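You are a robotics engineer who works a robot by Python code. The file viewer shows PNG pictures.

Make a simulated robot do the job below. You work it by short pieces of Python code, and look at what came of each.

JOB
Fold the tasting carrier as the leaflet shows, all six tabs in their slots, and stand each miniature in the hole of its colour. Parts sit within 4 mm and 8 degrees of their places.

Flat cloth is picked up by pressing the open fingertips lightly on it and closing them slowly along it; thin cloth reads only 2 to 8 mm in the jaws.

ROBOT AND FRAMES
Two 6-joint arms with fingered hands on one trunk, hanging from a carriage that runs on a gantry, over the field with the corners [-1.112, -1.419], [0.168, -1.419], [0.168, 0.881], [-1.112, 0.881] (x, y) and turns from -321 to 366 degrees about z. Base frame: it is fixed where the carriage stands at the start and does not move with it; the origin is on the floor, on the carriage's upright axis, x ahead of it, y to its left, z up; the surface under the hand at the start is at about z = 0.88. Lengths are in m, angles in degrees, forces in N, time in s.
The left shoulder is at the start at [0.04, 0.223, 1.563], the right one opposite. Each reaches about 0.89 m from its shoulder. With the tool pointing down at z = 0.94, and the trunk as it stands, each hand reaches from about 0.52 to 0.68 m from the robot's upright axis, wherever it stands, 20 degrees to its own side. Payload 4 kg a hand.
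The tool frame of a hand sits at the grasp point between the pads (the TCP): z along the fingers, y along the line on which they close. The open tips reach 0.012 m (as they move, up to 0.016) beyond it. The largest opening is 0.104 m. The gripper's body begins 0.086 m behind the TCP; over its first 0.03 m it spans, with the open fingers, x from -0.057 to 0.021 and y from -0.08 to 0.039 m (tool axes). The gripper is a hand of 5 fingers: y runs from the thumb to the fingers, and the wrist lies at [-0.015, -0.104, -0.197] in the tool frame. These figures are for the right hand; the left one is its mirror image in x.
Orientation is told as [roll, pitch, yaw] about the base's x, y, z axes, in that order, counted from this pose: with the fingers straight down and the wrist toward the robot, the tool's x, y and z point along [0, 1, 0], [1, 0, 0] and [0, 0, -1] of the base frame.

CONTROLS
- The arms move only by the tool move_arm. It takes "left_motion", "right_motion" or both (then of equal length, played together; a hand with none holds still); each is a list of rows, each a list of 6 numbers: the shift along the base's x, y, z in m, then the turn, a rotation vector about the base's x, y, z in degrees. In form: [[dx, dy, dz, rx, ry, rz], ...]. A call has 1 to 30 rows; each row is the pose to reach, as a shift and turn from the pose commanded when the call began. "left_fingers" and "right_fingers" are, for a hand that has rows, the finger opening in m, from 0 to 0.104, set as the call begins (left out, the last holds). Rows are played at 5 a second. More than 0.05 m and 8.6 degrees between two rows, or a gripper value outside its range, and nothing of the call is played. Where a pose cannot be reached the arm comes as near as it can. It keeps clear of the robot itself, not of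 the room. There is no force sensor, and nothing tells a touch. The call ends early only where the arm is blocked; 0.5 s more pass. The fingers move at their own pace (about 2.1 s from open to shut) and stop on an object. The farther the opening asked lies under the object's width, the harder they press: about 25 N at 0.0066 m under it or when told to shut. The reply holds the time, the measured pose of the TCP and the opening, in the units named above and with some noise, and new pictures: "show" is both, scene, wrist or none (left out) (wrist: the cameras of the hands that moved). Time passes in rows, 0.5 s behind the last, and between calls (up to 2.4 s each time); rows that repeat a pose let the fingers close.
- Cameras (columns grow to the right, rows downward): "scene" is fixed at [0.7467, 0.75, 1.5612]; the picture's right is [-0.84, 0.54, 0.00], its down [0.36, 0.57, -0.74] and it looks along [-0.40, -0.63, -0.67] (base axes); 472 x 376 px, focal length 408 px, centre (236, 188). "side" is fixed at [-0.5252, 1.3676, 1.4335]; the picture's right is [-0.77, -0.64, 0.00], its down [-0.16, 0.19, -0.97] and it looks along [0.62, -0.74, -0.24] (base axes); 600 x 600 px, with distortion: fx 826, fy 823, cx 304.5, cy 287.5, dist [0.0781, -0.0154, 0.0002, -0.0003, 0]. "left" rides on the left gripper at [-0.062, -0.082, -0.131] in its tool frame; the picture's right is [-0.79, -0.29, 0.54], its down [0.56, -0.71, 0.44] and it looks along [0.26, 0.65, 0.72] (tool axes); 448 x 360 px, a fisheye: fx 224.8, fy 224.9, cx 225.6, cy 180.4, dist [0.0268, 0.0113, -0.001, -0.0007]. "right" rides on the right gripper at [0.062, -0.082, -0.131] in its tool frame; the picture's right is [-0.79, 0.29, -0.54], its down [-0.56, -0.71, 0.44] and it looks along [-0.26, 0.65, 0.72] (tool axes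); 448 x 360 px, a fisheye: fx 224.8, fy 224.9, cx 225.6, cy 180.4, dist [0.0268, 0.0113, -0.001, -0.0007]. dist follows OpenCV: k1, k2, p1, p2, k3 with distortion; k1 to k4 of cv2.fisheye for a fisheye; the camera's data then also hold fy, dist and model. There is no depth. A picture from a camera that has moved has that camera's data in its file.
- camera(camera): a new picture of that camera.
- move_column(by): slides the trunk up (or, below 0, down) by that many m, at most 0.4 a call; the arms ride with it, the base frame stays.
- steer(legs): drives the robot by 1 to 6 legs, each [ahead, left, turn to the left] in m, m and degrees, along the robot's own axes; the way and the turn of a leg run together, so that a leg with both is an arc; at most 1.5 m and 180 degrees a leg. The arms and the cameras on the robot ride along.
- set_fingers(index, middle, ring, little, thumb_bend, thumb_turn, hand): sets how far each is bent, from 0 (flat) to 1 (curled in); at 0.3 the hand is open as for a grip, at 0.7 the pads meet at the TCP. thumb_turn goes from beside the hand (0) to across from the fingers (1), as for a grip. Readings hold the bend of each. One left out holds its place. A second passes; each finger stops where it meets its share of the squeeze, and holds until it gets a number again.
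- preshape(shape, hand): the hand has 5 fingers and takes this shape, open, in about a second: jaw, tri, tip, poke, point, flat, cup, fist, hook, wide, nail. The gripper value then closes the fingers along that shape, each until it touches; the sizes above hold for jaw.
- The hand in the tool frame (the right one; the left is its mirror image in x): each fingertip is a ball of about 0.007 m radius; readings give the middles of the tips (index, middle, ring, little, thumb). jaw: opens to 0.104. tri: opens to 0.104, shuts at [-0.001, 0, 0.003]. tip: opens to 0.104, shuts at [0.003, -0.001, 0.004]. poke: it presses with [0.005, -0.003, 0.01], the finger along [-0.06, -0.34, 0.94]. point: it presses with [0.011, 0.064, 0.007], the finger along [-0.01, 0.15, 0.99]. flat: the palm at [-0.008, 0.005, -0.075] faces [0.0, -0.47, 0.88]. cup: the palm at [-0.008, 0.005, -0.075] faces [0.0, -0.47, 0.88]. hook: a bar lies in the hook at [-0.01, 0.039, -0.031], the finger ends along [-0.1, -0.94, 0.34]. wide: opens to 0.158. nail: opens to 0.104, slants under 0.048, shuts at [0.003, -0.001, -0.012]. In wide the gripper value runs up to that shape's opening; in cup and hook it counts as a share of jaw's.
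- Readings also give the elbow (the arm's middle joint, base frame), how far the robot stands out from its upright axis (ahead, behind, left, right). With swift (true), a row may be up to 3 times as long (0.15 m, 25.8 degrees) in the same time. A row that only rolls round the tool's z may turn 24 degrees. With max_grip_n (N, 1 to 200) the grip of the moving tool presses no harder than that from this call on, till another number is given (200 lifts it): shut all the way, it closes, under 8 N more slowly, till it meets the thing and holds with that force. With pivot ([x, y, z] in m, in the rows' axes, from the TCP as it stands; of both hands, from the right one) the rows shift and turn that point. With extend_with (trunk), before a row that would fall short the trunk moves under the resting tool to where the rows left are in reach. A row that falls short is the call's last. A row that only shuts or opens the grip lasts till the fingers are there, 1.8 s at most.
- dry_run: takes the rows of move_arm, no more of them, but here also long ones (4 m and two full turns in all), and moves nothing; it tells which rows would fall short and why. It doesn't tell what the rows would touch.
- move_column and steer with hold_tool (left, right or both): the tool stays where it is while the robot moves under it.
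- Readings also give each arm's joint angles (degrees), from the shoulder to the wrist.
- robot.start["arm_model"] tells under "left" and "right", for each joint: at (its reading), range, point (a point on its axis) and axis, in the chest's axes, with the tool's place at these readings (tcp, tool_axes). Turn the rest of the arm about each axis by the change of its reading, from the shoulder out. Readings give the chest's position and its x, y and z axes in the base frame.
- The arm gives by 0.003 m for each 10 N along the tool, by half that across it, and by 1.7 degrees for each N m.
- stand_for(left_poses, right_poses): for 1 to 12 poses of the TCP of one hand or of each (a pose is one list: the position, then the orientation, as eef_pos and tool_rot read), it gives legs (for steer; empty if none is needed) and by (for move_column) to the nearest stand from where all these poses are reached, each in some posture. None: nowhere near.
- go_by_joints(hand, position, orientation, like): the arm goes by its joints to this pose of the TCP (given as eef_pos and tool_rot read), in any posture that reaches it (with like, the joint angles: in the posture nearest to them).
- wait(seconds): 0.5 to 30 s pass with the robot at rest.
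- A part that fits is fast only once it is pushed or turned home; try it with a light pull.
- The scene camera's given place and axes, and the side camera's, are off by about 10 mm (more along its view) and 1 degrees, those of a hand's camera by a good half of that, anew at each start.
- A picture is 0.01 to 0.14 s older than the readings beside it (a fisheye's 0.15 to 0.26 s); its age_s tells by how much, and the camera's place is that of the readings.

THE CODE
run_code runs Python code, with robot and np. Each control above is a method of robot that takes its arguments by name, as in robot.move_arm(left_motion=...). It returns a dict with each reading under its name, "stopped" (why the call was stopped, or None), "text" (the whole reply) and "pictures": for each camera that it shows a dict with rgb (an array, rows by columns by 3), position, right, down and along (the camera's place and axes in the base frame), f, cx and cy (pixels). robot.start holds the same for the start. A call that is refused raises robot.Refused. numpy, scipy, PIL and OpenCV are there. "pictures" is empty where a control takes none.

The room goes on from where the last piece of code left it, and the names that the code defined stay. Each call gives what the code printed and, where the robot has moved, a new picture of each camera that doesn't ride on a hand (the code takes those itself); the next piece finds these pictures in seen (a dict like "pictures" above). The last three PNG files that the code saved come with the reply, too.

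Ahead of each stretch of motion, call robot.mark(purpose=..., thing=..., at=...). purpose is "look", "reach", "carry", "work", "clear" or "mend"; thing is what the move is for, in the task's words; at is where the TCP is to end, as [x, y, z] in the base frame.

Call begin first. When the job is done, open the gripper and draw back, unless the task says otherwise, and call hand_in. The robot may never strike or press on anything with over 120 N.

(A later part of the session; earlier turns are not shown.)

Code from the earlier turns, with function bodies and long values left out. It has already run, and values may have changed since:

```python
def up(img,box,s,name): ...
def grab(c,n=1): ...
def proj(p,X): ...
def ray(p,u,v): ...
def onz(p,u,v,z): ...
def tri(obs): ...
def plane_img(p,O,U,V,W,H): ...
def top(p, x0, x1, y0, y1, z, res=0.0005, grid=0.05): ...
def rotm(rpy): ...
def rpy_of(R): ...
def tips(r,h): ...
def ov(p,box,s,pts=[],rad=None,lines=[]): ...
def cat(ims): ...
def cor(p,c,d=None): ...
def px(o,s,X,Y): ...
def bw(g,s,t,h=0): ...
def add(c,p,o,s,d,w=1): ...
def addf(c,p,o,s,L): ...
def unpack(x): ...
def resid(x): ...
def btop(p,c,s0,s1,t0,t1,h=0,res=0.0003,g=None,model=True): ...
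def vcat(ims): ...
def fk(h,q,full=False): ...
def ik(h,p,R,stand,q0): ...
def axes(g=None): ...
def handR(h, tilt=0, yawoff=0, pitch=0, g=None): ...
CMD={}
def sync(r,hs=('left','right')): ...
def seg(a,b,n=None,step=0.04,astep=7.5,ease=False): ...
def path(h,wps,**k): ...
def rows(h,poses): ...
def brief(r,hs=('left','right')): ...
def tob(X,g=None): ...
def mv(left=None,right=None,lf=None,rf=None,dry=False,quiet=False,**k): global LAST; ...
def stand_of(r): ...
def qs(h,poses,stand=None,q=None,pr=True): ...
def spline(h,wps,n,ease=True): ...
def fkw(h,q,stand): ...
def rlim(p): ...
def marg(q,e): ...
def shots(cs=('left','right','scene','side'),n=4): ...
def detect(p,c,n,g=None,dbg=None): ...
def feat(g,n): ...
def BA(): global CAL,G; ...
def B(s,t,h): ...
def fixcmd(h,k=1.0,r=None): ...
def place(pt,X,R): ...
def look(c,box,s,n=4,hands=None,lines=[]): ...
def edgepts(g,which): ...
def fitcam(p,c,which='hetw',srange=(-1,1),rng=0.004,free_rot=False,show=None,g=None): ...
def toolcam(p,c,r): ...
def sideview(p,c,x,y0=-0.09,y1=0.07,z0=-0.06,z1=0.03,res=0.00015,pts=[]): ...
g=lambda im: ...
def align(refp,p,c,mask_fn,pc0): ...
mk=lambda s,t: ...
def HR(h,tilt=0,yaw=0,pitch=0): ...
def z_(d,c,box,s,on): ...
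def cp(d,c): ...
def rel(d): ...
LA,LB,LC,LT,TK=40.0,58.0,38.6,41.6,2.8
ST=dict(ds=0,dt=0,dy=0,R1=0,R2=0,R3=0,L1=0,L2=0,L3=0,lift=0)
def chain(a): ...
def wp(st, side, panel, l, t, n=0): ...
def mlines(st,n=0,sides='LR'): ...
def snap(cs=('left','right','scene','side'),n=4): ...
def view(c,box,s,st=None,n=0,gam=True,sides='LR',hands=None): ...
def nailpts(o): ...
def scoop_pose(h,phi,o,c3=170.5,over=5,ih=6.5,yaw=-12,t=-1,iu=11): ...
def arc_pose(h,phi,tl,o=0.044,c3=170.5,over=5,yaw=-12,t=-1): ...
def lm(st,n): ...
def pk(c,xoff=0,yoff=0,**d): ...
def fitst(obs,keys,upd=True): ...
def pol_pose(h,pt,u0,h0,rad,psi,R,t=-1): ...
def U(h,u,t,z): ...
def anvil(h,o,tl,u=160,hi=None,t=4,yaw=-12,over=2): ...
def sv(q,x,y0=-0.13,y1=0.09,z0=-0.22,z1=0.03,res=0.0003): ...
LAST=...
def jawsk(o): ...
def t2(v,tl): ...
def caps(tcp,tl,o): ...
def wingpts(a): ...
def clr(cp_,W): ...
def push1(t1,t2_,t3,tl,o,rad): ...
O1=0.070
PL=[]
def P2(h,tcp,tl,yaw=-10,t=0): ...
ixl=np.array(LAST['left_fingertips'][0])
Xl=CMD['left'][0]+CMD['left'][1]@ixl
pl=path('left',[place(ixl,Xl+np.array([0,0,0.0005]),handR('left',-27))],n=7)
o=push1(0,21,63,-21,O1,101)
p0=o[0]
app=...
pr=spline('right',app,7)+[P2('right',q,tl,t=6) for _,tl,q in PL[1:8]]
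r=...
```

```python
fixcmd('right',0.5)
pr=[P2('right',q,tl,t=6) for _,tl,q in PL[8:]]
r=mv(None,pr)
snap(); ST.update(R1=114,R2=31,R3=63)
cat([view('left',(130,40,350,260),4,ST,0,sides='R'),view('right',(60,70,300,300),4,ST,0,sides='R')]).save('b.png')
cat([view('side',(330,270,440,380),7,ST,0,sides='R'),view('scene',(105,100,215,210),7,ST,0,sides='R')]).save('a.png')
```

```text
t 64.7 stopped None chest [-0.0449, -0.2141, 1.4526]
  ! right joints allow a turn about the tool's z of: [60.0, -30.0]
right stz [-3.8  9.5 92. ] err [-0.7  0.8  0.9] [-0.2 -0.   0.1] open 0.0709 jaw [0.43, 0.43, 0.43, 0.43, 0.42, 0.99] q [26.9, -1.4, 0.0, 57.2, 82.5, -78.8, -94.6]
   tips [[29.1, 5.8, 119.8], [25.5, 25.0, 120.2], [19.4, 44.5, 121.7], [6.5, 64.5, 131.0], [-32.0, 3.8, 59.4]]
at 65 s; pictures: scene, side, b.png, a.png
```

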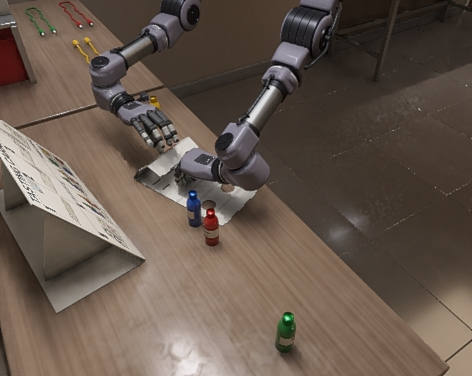

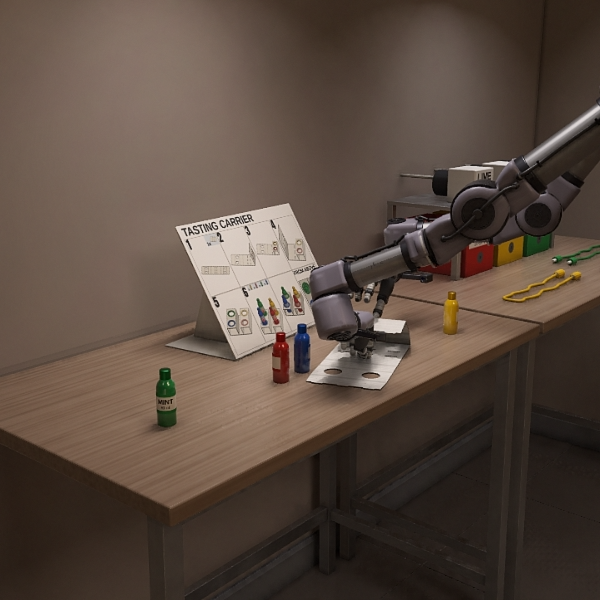

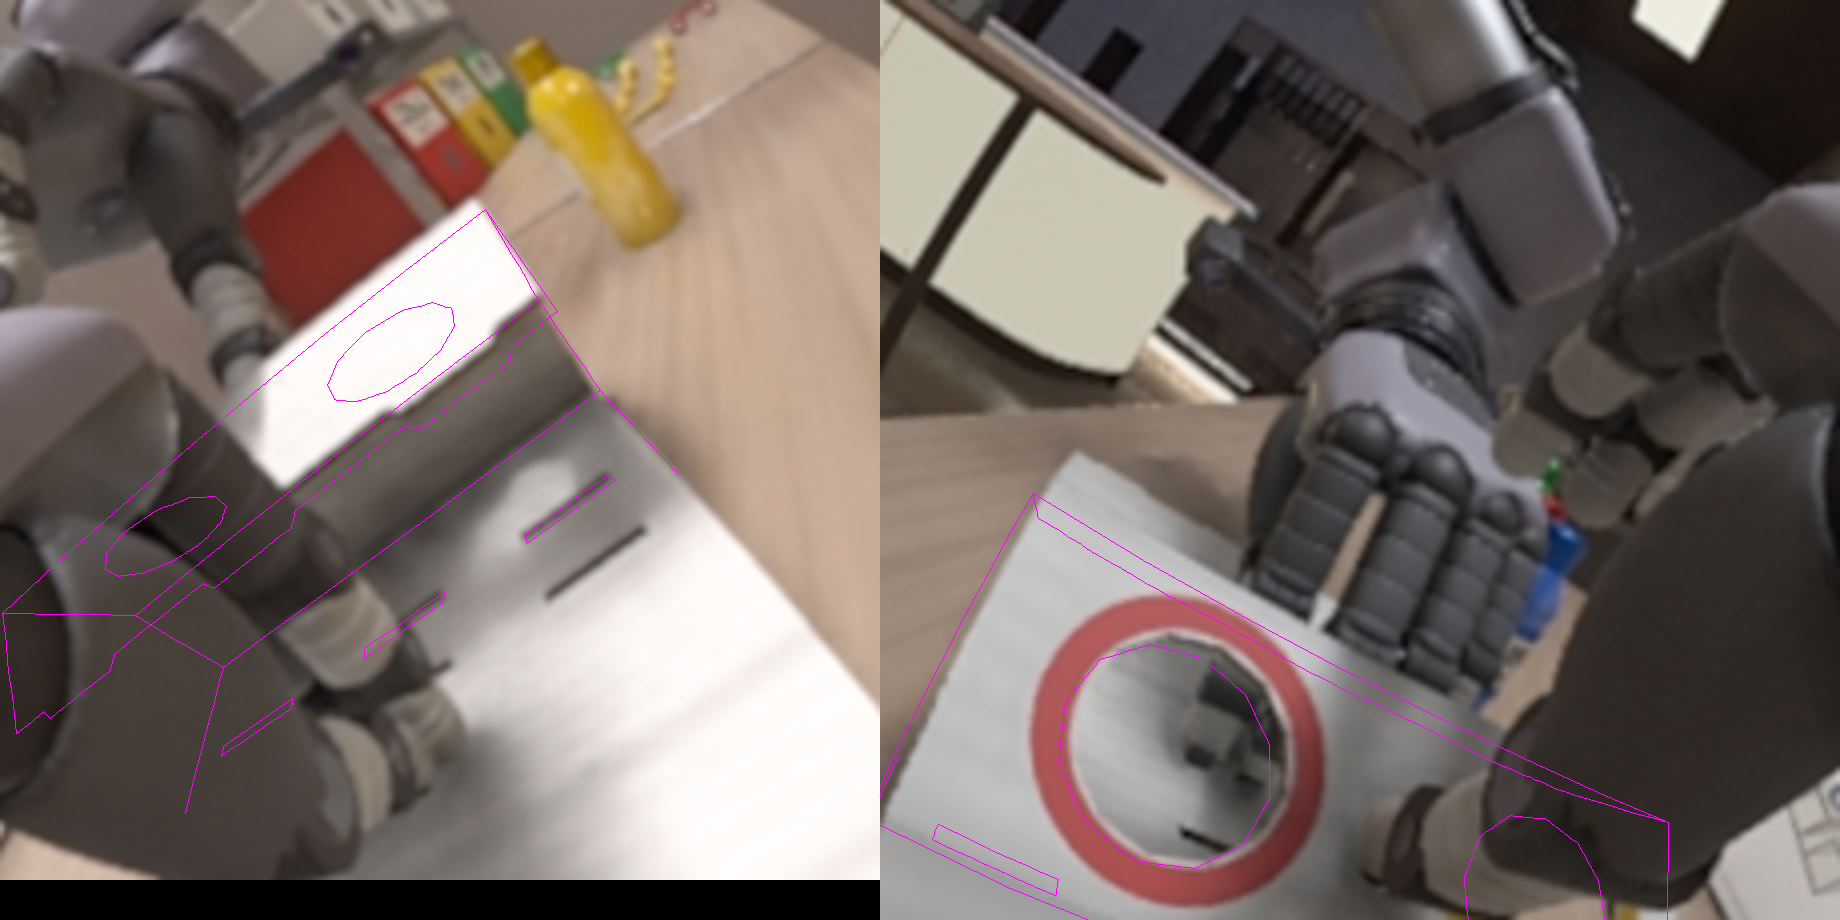

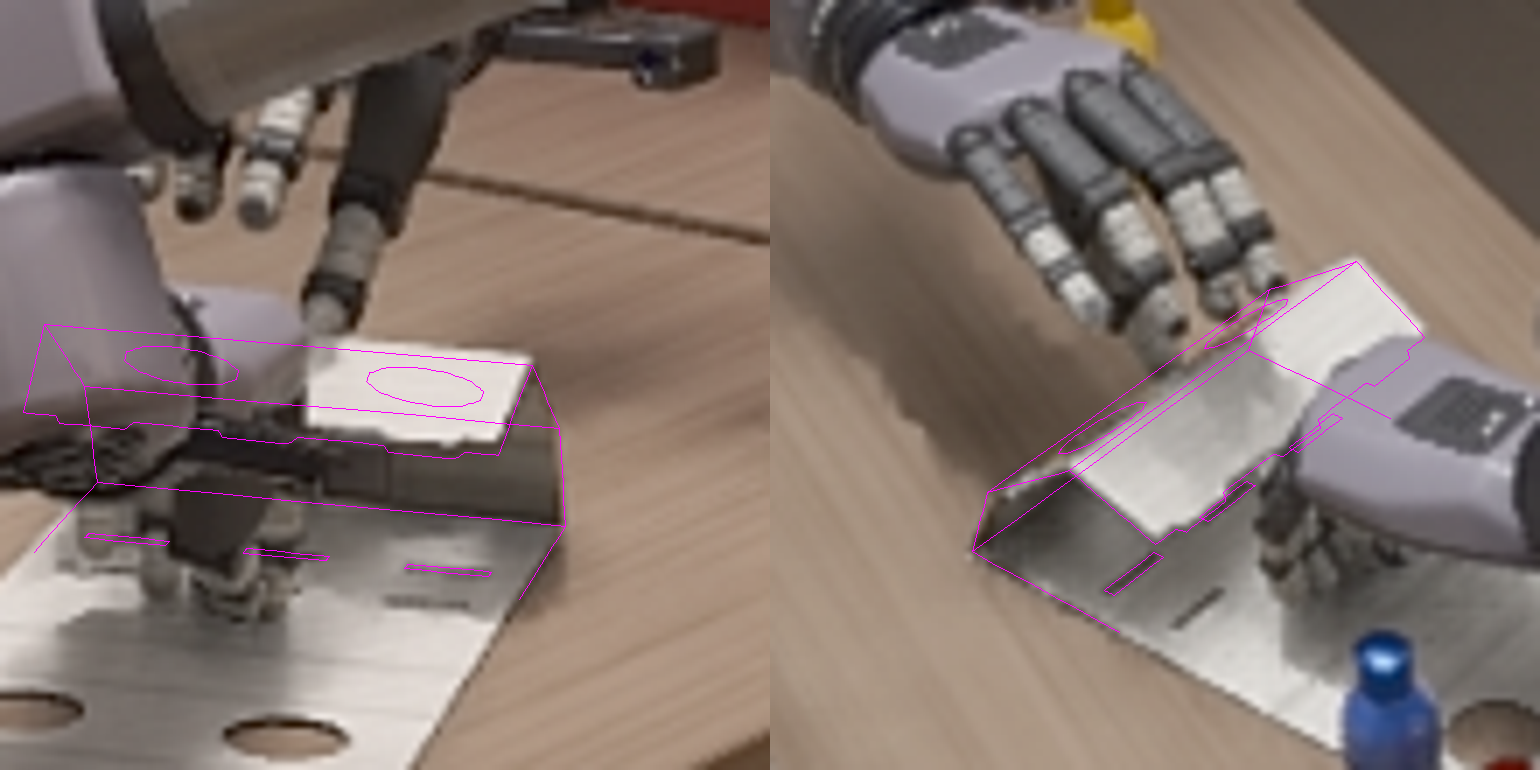

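```python
obs=pk('side',c3_R_N_o=(530,357),e_R_N_o=(500,438),c1_R_N_m=(566,527),s_R_N=(448,570),s_L_N=(426,602))+pk('scene',770,c3_R_N_o=(1357,260),c3_R_F_o=(1071,470),e_R_F_o=(1160,542),e_R_N_o=(1425,335),c2_R_F_m=(990,492),c1_R_F_m=(973,551),s_L_F=(1197,609),s_R_F=(1133,574))
obs+=pk('left',c3_R_N_o=(475,199),e_R_N_o=(541,292),s_R_N=(567,509),s_L_N=(595,565))+pk('right',880,h_R_N_o=(1178,750))
fitst(obs,['ds','dt','dy','R1','R2','R3'])
cat([view('left',(180,60,320,200),6,ST,-1.4,sides='R'),view('scene',(125,125,205,205),10,ST,-1.4,sides='R')]).save('b.png')
```

```text
{'ds': (9.6, 0.7), 'dt': (3.0, 0.3), 'dy': (0.2, 0.4), 'R1': (115.9, 2.0), 'R2': (27.4, 3.1), 'R3': (61.2, 2.0)} rms 0.53 [0.2 0.  0.6 0.2 0.1 0.2]
R [[74.0, -1.4], [56.5, 34.6], [10.0, 69.2], [-25.1, 53.2]]
at 65 s; pictures: b.png
```

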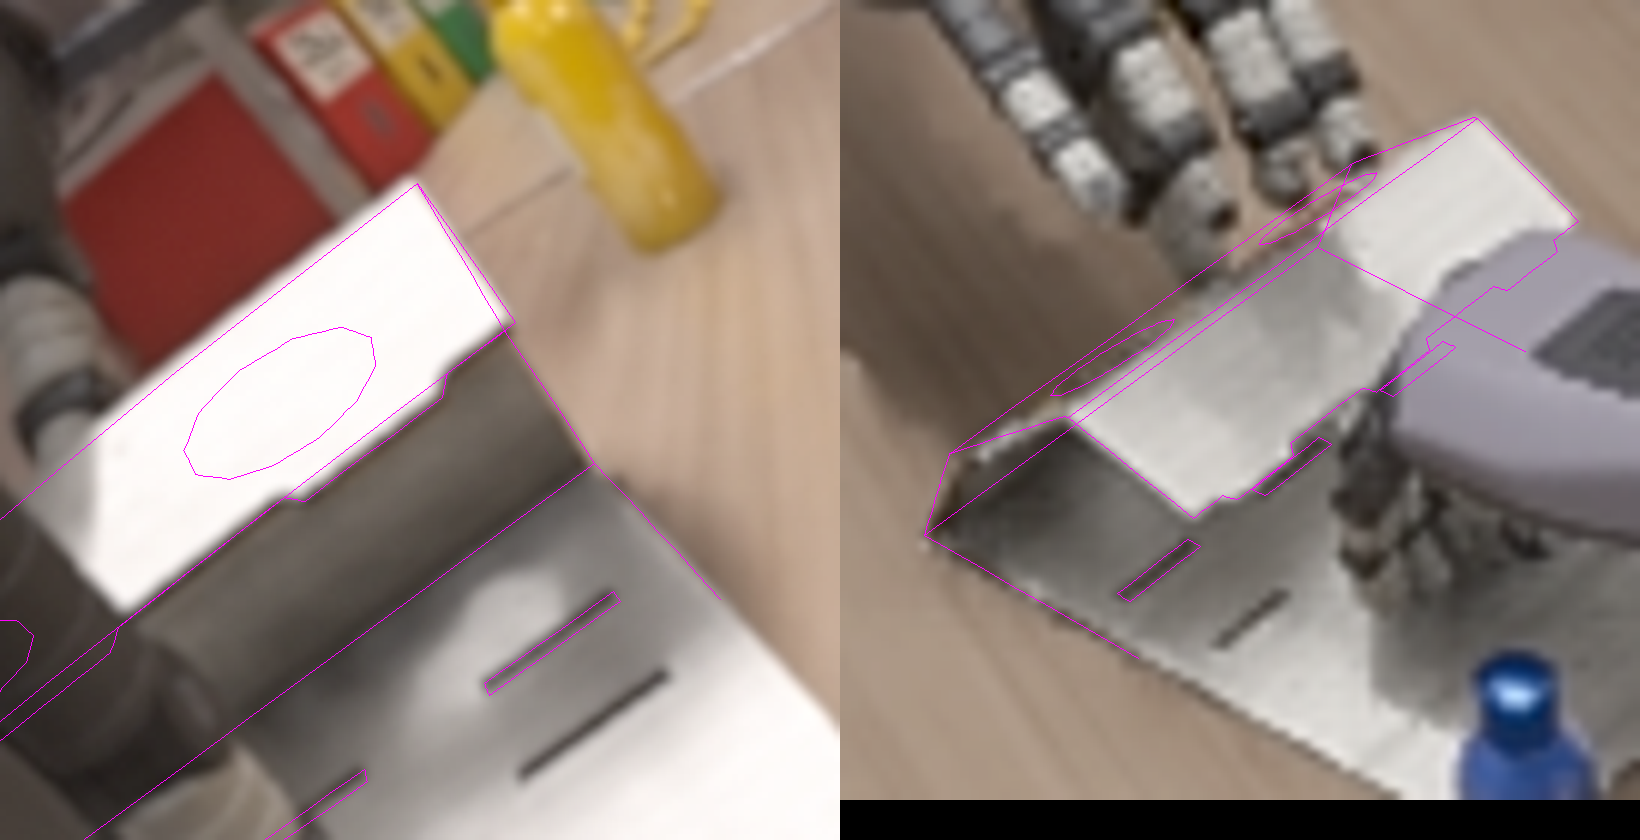

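```python
ST.update(ds=9.8,dt=2.9,dy=0.1)
robot.mark(purpose='reach',thing='tasting carrier: right wing, end panel from above',at=U('right',66,3,113).tolist())
pr=spline('right',[P2('right',(42,105),-38,-8,t=5),P2('right',(66,114),-10,-3,t=1)],7)
r=mv(None,pr,dry=True)
if 'every row' in r['text']:
    r=mv(None,pr)
    snap(); ST.update(R1=90,R2=19,R3=61)
    cat([view('left',(130,30,350,250),4,ST,0,sides='R'),view('right',(60,100,300,330),4,ST,0,sides='R')]).save('b.png')
    cat([view('side',(330,270,440,380),7,ST,0,sides='R'),view('scene',(105,100,215,210),7,ST,0,sides='R')]).save('a.png')
```

```text
every row is in reach
right fingertips at the last pose, as now bent (base frame): [[0.45, -0.027, 0.999], [0.468, -0.02, 1.0], [0.487, -0.014, 1.002], [0.509, -0.009, 1.015], [0.485, -0.103, 0.985]]
t 66.6 stopped None chest [-0.0451, -0.2139, 1.4525]
  ! right joints allow a turn about the tool's z of: [20.0, -70.0]
right stz [-56.1   2.9 113.8] err [ 0.1 -1.  -0.2] [ 0.3 -0.3  0.1] open 0.0702 jaw [0.43, 0.43, 0.43, 0.43, 0.43, 0.99] q [27.7, -9.2, 0.0, 76.7, 38.8, -96.2, -76.2]
   tips [[-13.7, -4.2, 117.8], [-14.6, 15.2, 118.4], [-17.0, 35.4, 121.4], [-20.2, 57.1, 134.4], [-97.5, 0.1, 102.4]]
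at 67 s; pictures: scene, side, b.png, a.png
```

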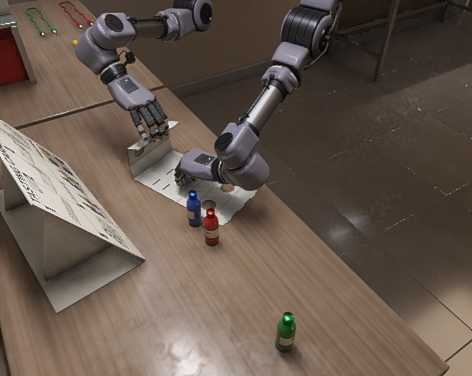

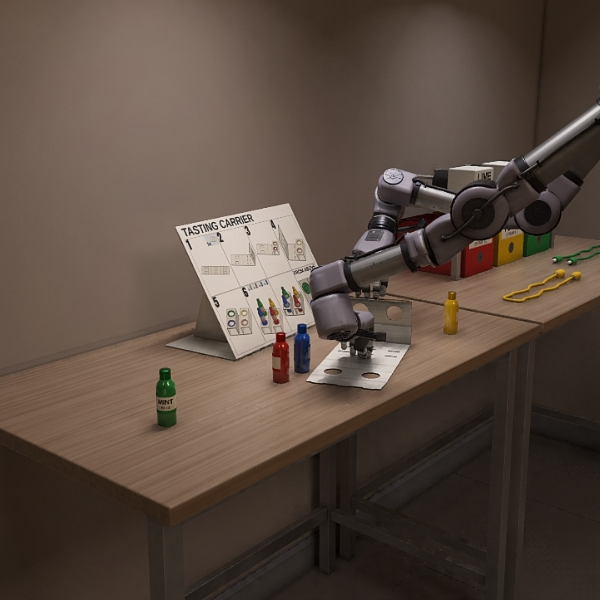

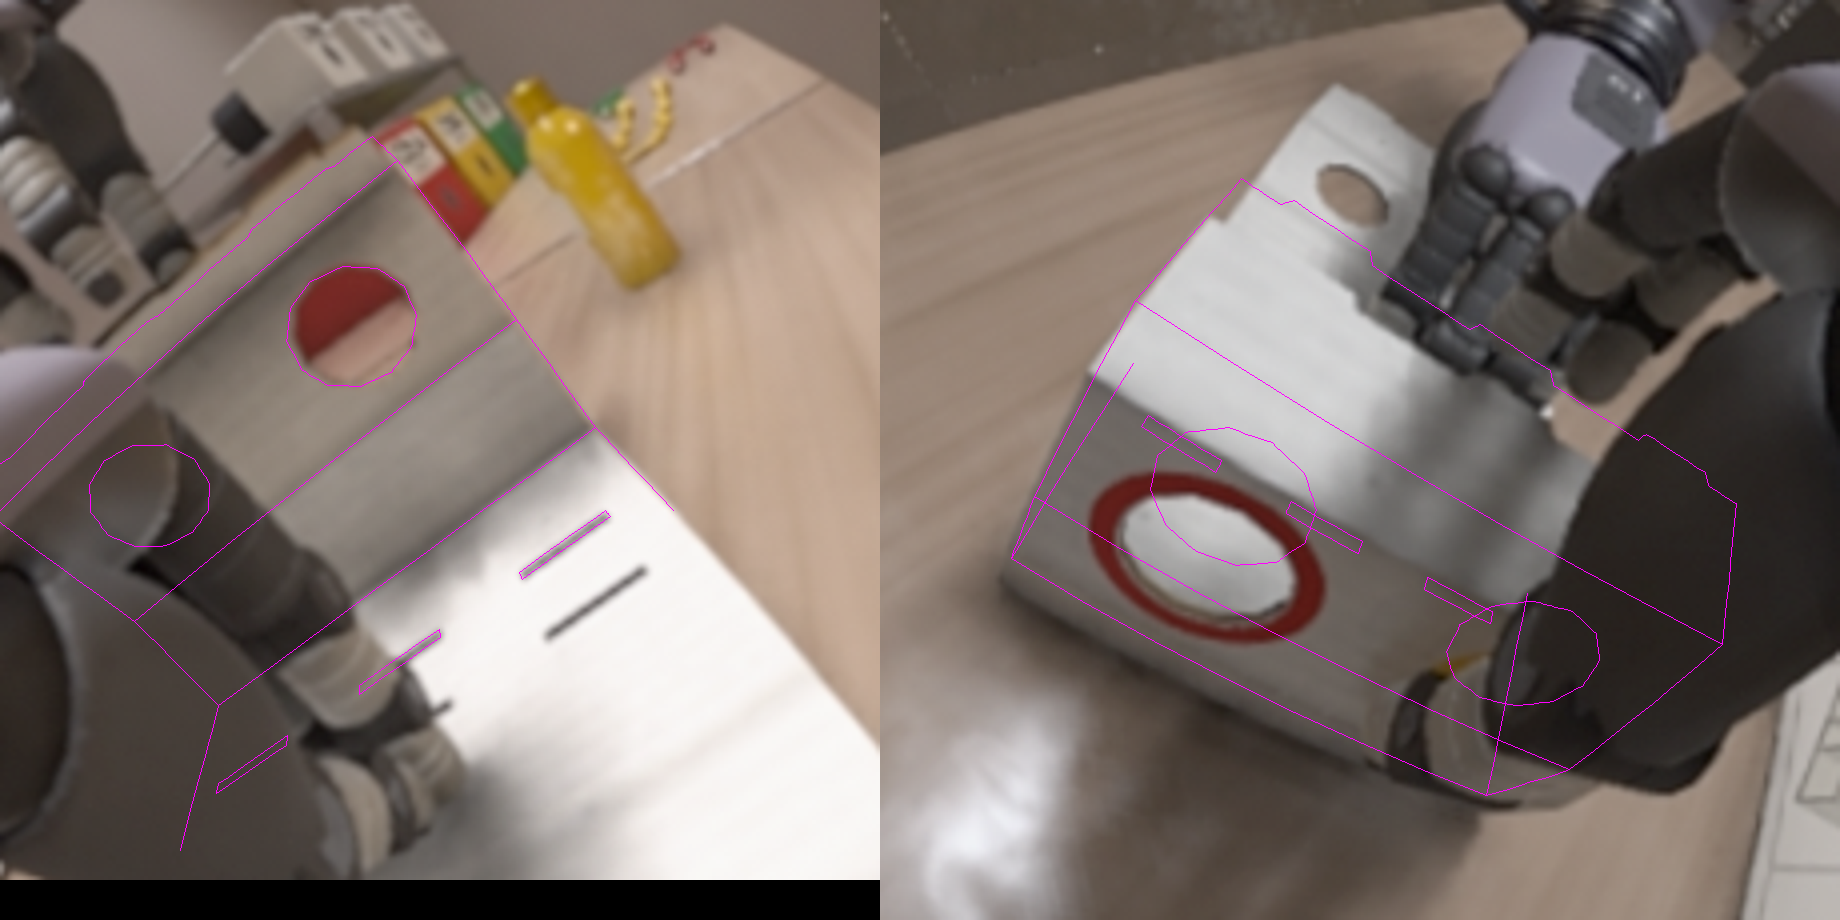

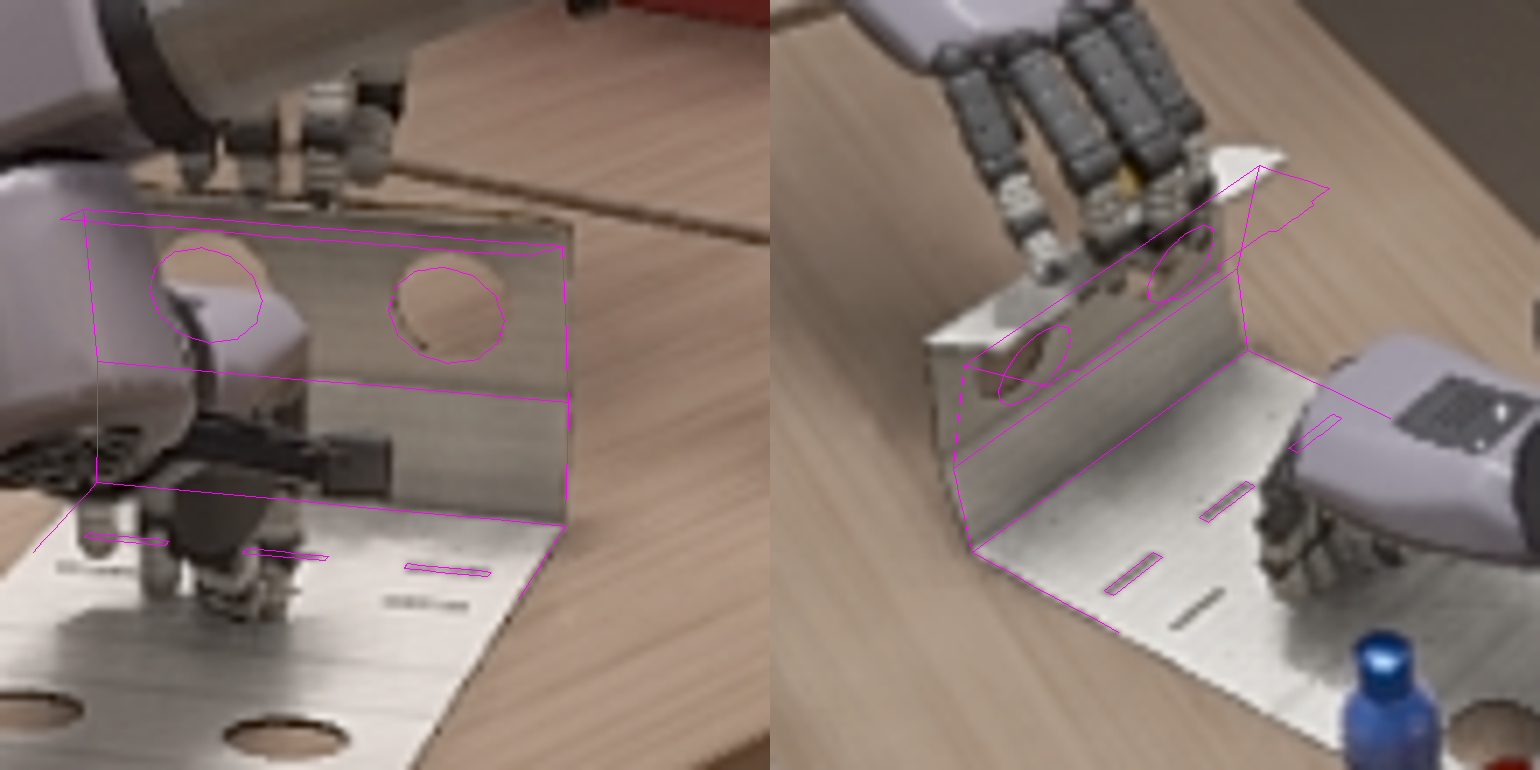

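```python
obs=pk('side',c3_R_N_m=(573,226),c2_R_N_m=(573,392),h_R_N_m=(452,301),c1_R_N_m=(566,527),s_R_N=(448,570),s_L_N=(426,602))+pk('scene',770,c3_R_F_m=(927,341),e_R_N_o=(1288,157),c2_R_F_m=(939,460),c1_R_F_m=(973,551),s_L_F=(1197,609),s_R_F=(1133,574))
obs+=pk('left',c3_R_N_m=(392,160),e_R_N_m=(361,125),h_R_N_m=(351,324),s_R_N=(565,545),s_L_N=(595,605))+pk('right',880,h_R_N_o=(1208,559),c3_R_N_o=(1088,370),e_R_N_o=(1212,220))
fitst(obs,['ds','dt','dy','R1','R2','R3'])
```

```text
{'ds': (9.3, 0.7), 'dt': (2.9, 0.4), 'dy': (0.3, 0.3), 'R1': (79.5, 1.9), 'R2': (18.1, 2.8), 'R3': (68.3, 1.9)} rms 0.47 [-0.1  0.3 -0.3  0.6 -0.3 -0.6]
R [[74.0, -1.4], [81.3, 37.9], [73.7, 95.4], [36.3, 104.9]]
at 67 s; pictures: none, as the robot has not moved
```

```python
ST.update(ds=9.6,dt=2.9,dy=0.2,R1=79.5,R2=18.5,R3=65)
def curl(t2_,d,s1=79.5,s2=18.5,s3=65,th1min=None):
    M2=min(t2_-s2,(18+0.23*t2_)/1.23); t3=s3+10; t1=s1
    for i in range(200):
        F=M2/(d+58*np.cos(np.radians(t3))); t3=0.8*t3+0.2*min(s3+F*d,89)
    P_,ph=chain([0,t2_,t3]); f=np.radians(ph[2]); e=np.array([np.cos(f),np.sin(f)])
    t1=s1+F*((P_[2]+d*e-P_[0])@e)
    if th1min and t2_>50: t1=max(t1,th1min)
    P_,ph=chain([t1,t2_,t3]); f=np.radians(ph[2]); e=np.array([np.cos(f),np.sin(f)]); n=np.array([-e[1],e[0]])
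    return [t1,t2_,t3],P_[2]+d*e-n*(7+TK/2),P_[2]+LT*e
CL=[]
for t2_ in [18.5,22,26,30,35,40,46,52,58,64,70,75,80,84,87]:
    a,ball,tip=curl(t2_,31,th1min=90); d=np.interp(sum(a),[163,270],[33,25]); a,ball,tip=curl(t2_,d,th1min=90)
    tl=np.interp(t2_,[18,40,75],[-9,-2,8]); o=0.070 if t2_<66 else 0.064
    tcp=ball-t2(jawsk(o)[2][0],tl); c=caps(tcp,tl,o); W=wingpts(a)[0]
    CL.append((tcp,tl,o,a)); print(np.round(a),'d',round(d),'ball',np.round(ball,1),'tip',np.round(tip,1),'thumb',np.round(c[0][0][0]),'clr',round(clr(c[0],W),1),round(clr(c[1],W),1))
pr=[P2('right',q,tl,0,t=-2) for q,tl,o,a in CL]
r=mv(None,pr,dry=True); _=qs('right',pr[::2])
```

```text
[80. 18. 65.] d 33 ball [ 44.1 113. ] tip [ 33.4 107.5] thumb [127. 102.] clr 45.4 0.0
[83. 22. 67.] d 32 ball [ 32.9 107.1] tip [ 22.6 100. ] thumb [116.  97.] clr 42.5 0.0
[86. 26. 70.] d 32 ball [22.5 99.4] tip [12.8 90.7] thumb [106.  92.] clr 38.6 0.0
[89. 30. 72.] d 31 ball [14.7 91.5] tip [ 5.8 81.2] thumb [98. 86.] clr 34.5 0.0
[91. 35. 76.] d 30 ball [ 8.9 82.4] tip [ 1.3 70.3] thumb [93. 79.] clr 30.0 0.0
[89. 40. 82.] d 29 ball [ 8.7 75.9] tip [ 2.5 62.4] thumb [92. 75.] clr 27.6 0.0
[85. 46. 84.] d 29 ball [10.6 71.9] tip [ 5.3 57.8] thumb [94. 73.] clr 26.9 0.0
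[90. 52. 87.] d 28 ball [ 3.5 58.7] tip [ 1. 43.] thumb [87. 62.] clr 18.1 0.0
[90. 58. 89.] d 27 ball [ 2.8 50.9] tip [ 2.2 34.4] thumb [86. 57.] clr 13.4 0.0
[90. 64. 89.] d 27 ball [ 2.1 43.8] tip [ 3. 27.] thumb [85. 53.] clr 9.2 0.0
[90. 70. 89.] d 27 ball [ 2.1 36.6] tip [ 4.6 19.6] thumb [79. 47.] clr 1.2 0.0
[90. 75. 89.] d 26 ball [ 2.7 30.7] tip [ 6.5 13.6] thumb [79. 43.] clr -1.7 0.0
[90. 80. 89.] d 26 ball [ 3.7 24.9] tip [8.9 7.8] thumb [80. 37.] clr -2.8 0.0
[90. 84. 89.] d 26 ball [ 4.9 20.4] tip [11.2  3.4] thumb [82. 33.] clr -2.6 0.0
[90. 87. 89.] d 25 ball [ 5.9 17. ] tip [13.2  0.1] thumb [83. 29.] clr -2.4 0.0
right hand would fall short: row 11, 12, 13 (row 11: the arm would meet the robot's body; short by 0.004 m and 1.0 degrees; another posture of the arm reaches the last pose; with extend_with the robot looks for a place from which the rows are in reach)
right fingertips at the last pose, as now bent (base frame): [[0.437, -0.009, 0.899], [0.455, -0.002, 0.9], [0.473, 0.006, 0.903], [0.493, 0.016, 0.916], [0.478, -0.084, 0.912]]
[ 29.  -7.  76.  40. -99. -78.] 0.0
[ 29. -11.  73.  34. -97. -79.] 0.0
[ 29. -14.  70.  29. -94. -80.] 0.0
[ 30. -15.  68.  24. -93. -81.] 0.0
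[ 30. -17.  63.  19. -89. -81.] 0.0
[ 31. -18.  59.  15. -87. -81.] 0.0
[ 32. -18.  56.  13. -85. -82.] 0.0
[ 32. -18.  55.  14. -83. -82.] 0.0
at 67 s; pictures: scene, side
```

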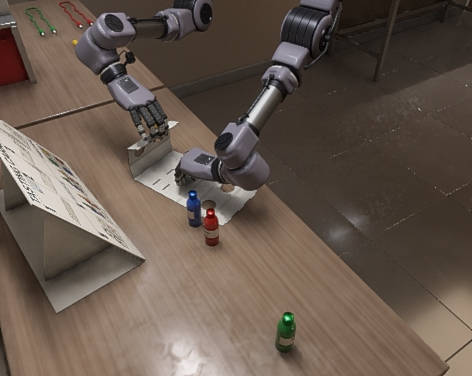

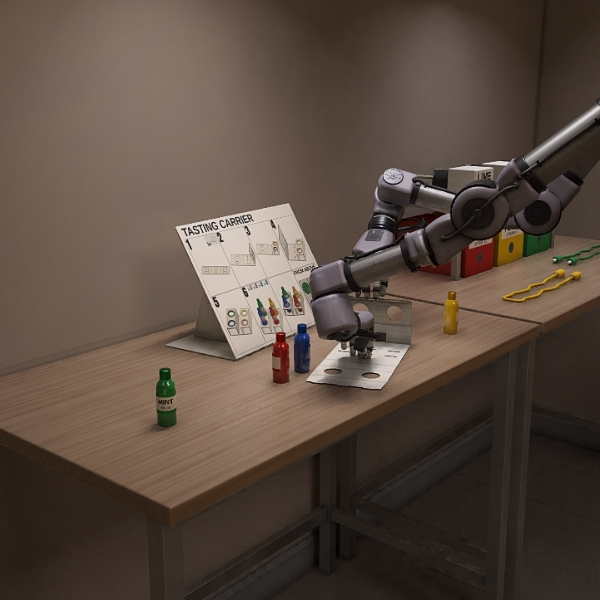

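```python
def curl2(t1,t2_,d,s1=79.5,s2=18.5,s3=65):
    M2=min(t2_-s2,(18+0.23*t2_)/1.23); M1=t1-s1; t3=s3+5
    cr=lambda a,b:a[0]*b[1]-a[1]*b[0]
    for i in range(100):
        P_,ph=chain([t1,t2_,t3]); f=np.radians(ph[2]); e=np.array([np.cos(f),np.sin(f)]); n=np.array([-e[1],e[0]]); c=P_[2]+d*e-n*TK/2
        r1,r2=c-P_[0],c-P_[1]; F=np.linalg.solve([[-r1[1],r1[0]],[-r2[1],r2[0]]],[M1,M2]); t3=0.8*t3+0.2*(s3+cr(c-P_[2],F))
    return [t1,t2_,t3],c-n*7,P_[2]+LT*e,np.degrees(np.arctan2(F@e,F@n))
CL=[]
for t1,t2_ in [(79.5,18.6),(83,22),(86,26),(88.5,30),(90,35),(89,41),(87,48),(86,55),(86,62),(86,68),(86,74),(86,79)]:
    a=curl2(t1,t2_,30)[0]; d=np.interp(sum(a),[163,270],[32,24]); a,ball,tip,beta=curl2(t1,t2_,d)
    tl=np.interp(t2_,[18,40,75],[-9,-2,4]); o=0.070
    tcp=ball-t2(jawsk(o)[2][0],tl); c=caps(tcp,tl,o); W=wingpts(a)[0]
    CL.append((tcp,tl,o,a)); print(np.round(a),'d',round(d),'beta',round(beta),'ball',np.round(ball,1),'tip',np.round(tip,1),'thumb',np.round(c[0][0][0]),'clr',round(clr(c[0],W),1),round(clr(c[1],W),1))
pr=[P2('right',CL[0][0]+[-2,3],CL[0][1],0,t=-2)]+[P2('right',q,tl,0,t=-2) for q,tl,o,a in CL[1:]]
r=mv(None,pr,dry=True)
```

```text
[80. 19. 65.] d 32 beta -33 ball [ 44.9 112.6] tip [ 33.3 107.3] thumb [128. 101.] clr 46.3 0.0
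[83. 22. 67.] d 31 beta -1 ball [ 34. 107.] tip [ 22.7 100.1] thumb [117.  97.] clr 43.5 0.0
[86. 26. 70.] d 31 beta -3 ball [24.2 99.7] tip [13.5 91. ] thumb [108.  92.] clr 39.8 0.0
[88. 30. 73.] d 30 beta -2 ball [16.4 92.1] tip [ 6.5 81.6] thumb [100.  86.] clr 35.8 0.0
[90. 35. 76.] d 29 beta -1 ball [10.6 83.3] tip [ 2.  70.9] thumb [94. 80.] clr 31.3 0.0
[89. 41. 82.] d 28 beta 1 ball [ 9.  75.2] tip [ 2.1 61. ] thumb [93. 74.] clr 27.8 0.0
[87. 48. 83.] d 28 beta 2 ball [ 7.9 69.1] tip [ 2.2 54. ] thumb [92. 70.] clr 24.4 0.0
[86. 55. 83.] d 27 beta 3 ball [ 6.2 62.1] tip [ 1.8 46.1] thumb [90. 65.] clr 19.7 0.0
[86. 62. 83.] d 27 beta 6 ball [ 4.1 53.8] tip [ 1.2 37.1] thumb [88. 58.] clr 13.6 0.0
[86. 68. 82.] d 26 beta 8 ball [ 3.  46.6] tip [ 1.6 29.3] thumb [87. 52.] clr 8.2 0.0
[86. 74. 82.] d 26 beta 9 ball [ 2.7 39.4] tip [ 2.8 21.6] thumb [86. 47.] clr 3.6 0.0
[86. 79. 82.] d 26 beta 11 ball [ 3.  33.3] tip [ 4.4 15.3] thumb [86. 41.] clr 1.0 0.0
every row is in reach
right fingertips at the last pose, as now bent (base frame): [[0.437, -0.009, 0.916], [0.455, -0.002, 0.917], [0.473, 0.006, 0.92], [0.493, 0.015, 0.933], [0.478, -0.084, 0.923]]
at 67 s; pictures: scene, side
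```

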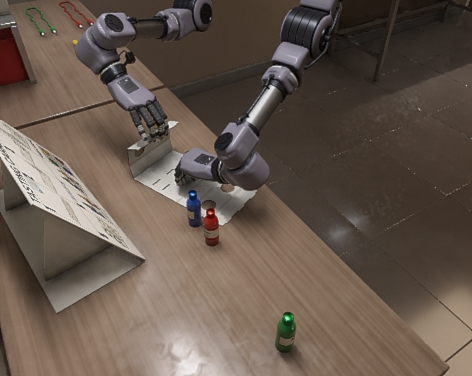

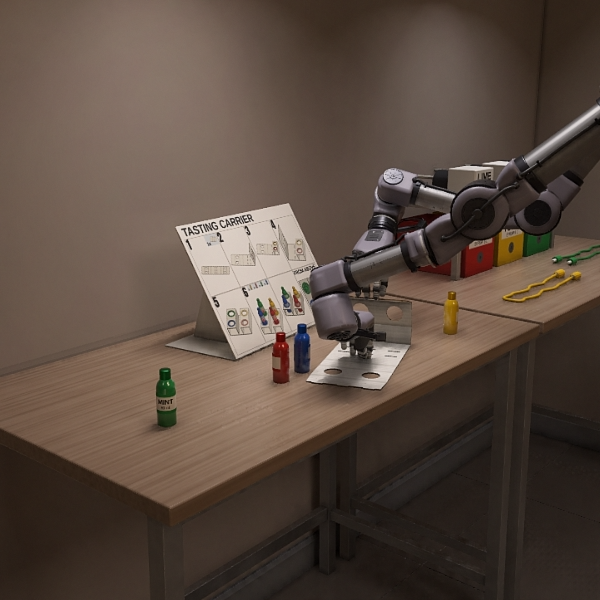

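```python
def curlpath(s1,s2,s3,o=0.070):
    CL=[]
    for t1,t2_ in [(s1,s2+0.1),(s1+3.5,s2+3.5),(s1+6.5,s2+7.5),(s1+9,s2+11.5),(90,35),(90,41),(89,48),(88,55),(88,62),(88,68),(88,74),(88,79)]:
        a=curl2(t1,t2_,30,s1,s2,s3)[0]; d=np.interp(sum(a),[163,270],[32,24]); a,ball,tip,beta=curl2(t1,t2_,d,s1,s2,s3)
        tl=np.interp(t2_,[18,40,75],[-9,-2,3.5]); CL.append((ball-t2(jawsk(o)[2][0],tl),tl,a,ball))
    return CL
CL=curlpath(79.5,18.5,65)
pr=[P2('right',CL[0][0]+[-2,4],CL[0][1],0,t=-2)]+[P2('right',q,tl,0,t=-2) for q,tl,a,b in CL]
r=mv(None,pr,dry=True)
if 'every row' in r['text']:
    robot.mark(purpose='work',thing='tasting carrier: right wing, tabs to their slots',at=U('right',45,1,18).tolist())
    r=mv(None,pr)
    snap(); ST.update(zip(['R1','R2','R3'],CL[-1][2])); print(CL[-1])
    cat([view('left',(170,70,330,240),5,ST,-1.4,sides='R'),view('right',(60,100,300,330),4,ST,-1.4,sides='R')]).save('b.png')
    cat([view('side',(340,300,430,380),9,ST,0,sides='R'),view('scene',(120,125,205,205),9,ST,0,sides='R')]).save('a.png')
```

```text
every row is in reach
right fingertips at the last pose, as now bent (base frame): [[0.437, -0.008, 0.914], [0.454, -0.001, 0.915], [0.473, 0.007, 0.918], [0.493, 0.016, 0.931], [0.477, -0.083, 0.92]]
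t 69.7 stopped None chest [-0.0451, -0.2138, 1.4525]
  ! right joints allow a turn about the tool's z of: [0.0, -30.0]
right stz [-30.9   0.9  38.5] err [ 2.2  0.  -0.5] [0.3 0.  0.3] open 0.0718 jaw [0.42, 0.43, 0.43, 0.43, 0.43, 0.99] q [31.2, -16.4, 0.0, 58.0, 19.5, -85.6, -83.0]
   tips [[10.9, -8.5, 32.7], [10.8, 10.6, 32.2], [10.6, 31.3, 36.3], [11.6, 53.1, 49.4], [-73.9, 0.3, 37.0]]
(array([42.7041199 , 39.03187822]), np.float64(3.5), [88, 79, np.float64(80.72091178453515)], array([ 1.44126713, 31.20904899]))
at 70 s; pictures: scene, side, b.png, a.png
```

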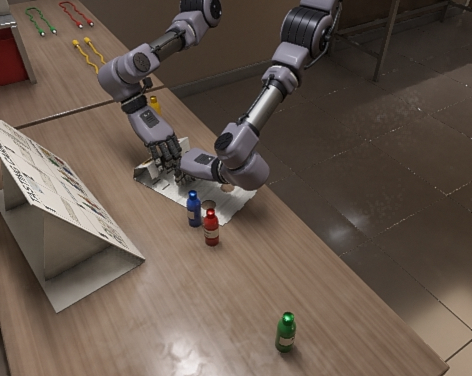

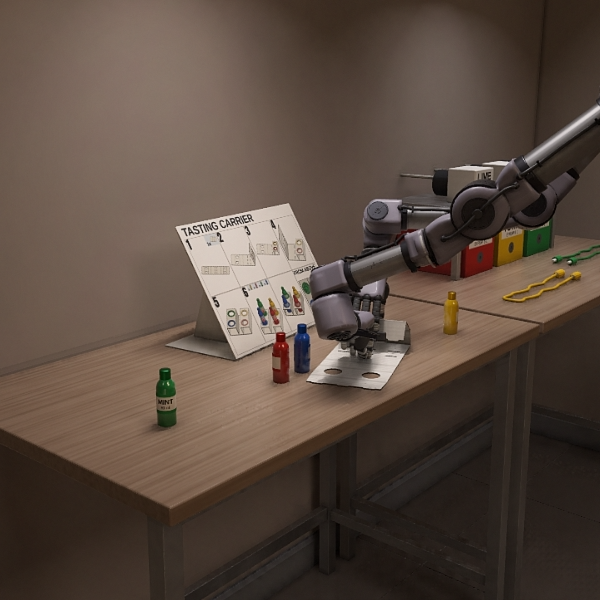

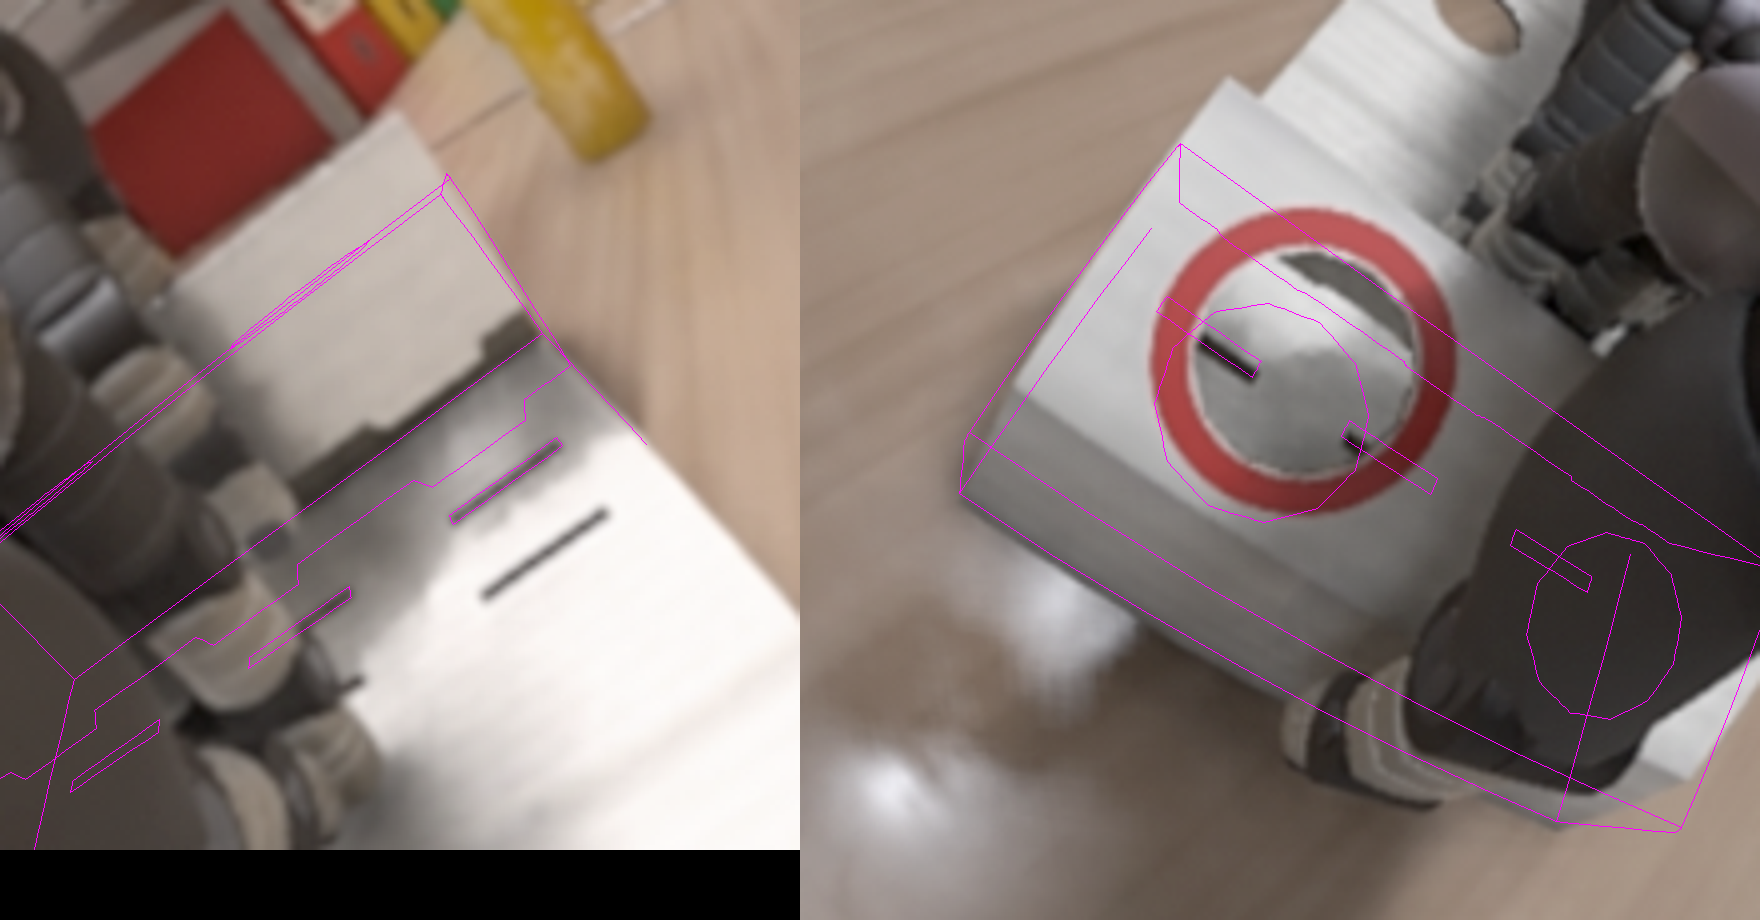

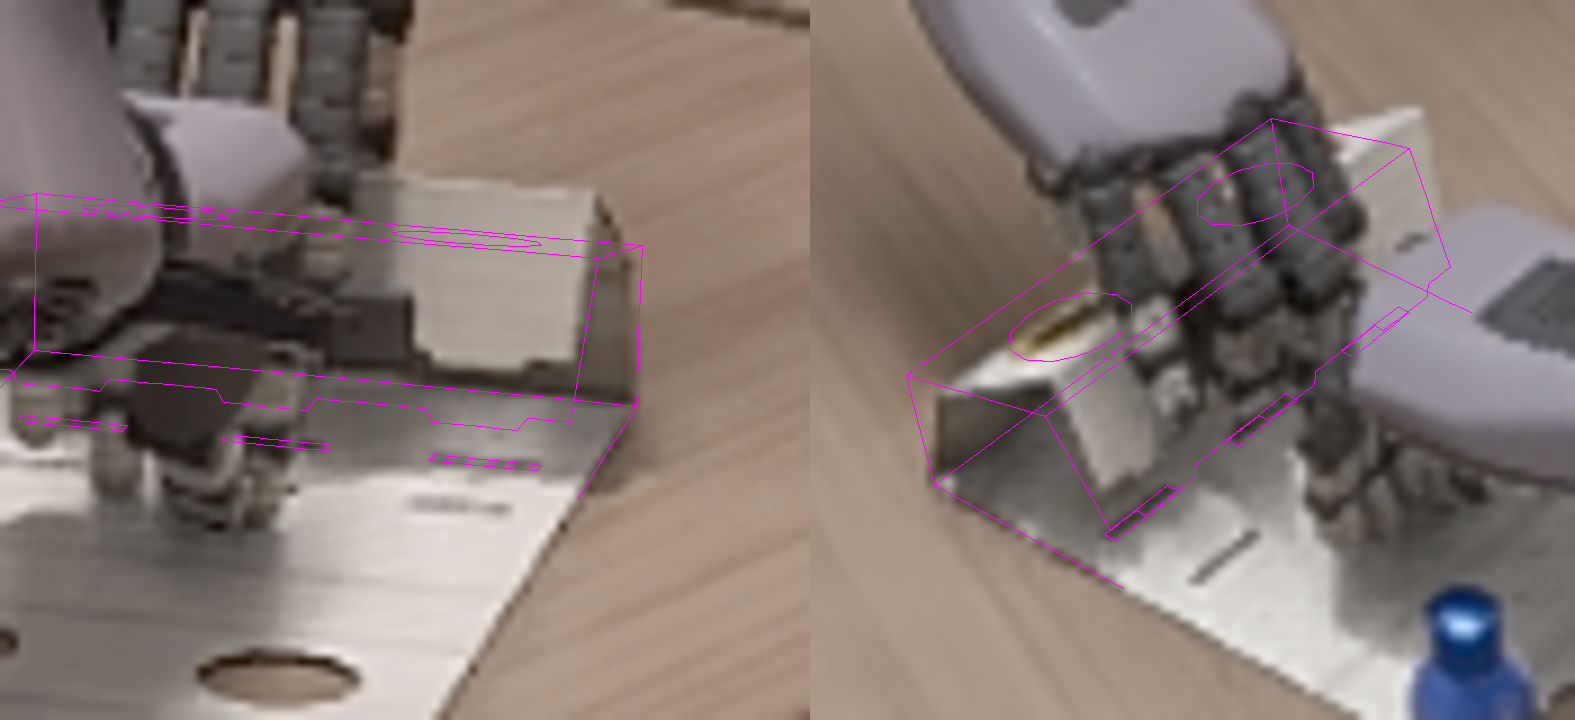

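```python
obs=pk('side',c3_R_N_o=(594,191),e_R_N_o=(574,361),c2_R_N_m=(634,255),c1_R_N_m=(637,405),s_L_N=(460,506))+pk('scene',810,c3_R_N_o=(1422,108),c3_R_F_o=(1052,378),e_R_F_o=(1108,488),c2_R_F_m=(936,398),c1_R_F_m=(935,485),s_L_F=(1224,558))
obs+=pk('left',c3_R_N_o=(398,108),e_R_N_o=(518,309),s_R_N=(505,480),s_L_N=(545,555))+pk('right',800,h_R_N_o=(1302,360),c3_R_N_o=(1228,76),c2_R_N_o=(1013,386))
fitst(obs,['ds','dt','dy','R1','R2','R3'])
cat([view('left',(170,70,300,220),6,ST,-1.4,sides='R',hands=['right']),view('scene',(125,125,195,195),13,ST,-1.4,sides='R',hands=['right'])]).save('b.png')
```

```text
{'ds': (9.2, 0.8), 'dt': (2.9, 0.3), 'dy': (0.5, 0.3), 'R1': (105.2, 1.7), 'R2': (42.8, 2.3), 'R3': (107.4, 3.0)} rms 0.62 [ 0.4  0.2 -0.4  0.3  0.4 -0.1]
R [[74.0, -1.4], [63.5, 37.2], [14.3, 67.9], [4.6, 30.6]]
at 70 s; pictures: b.png
```

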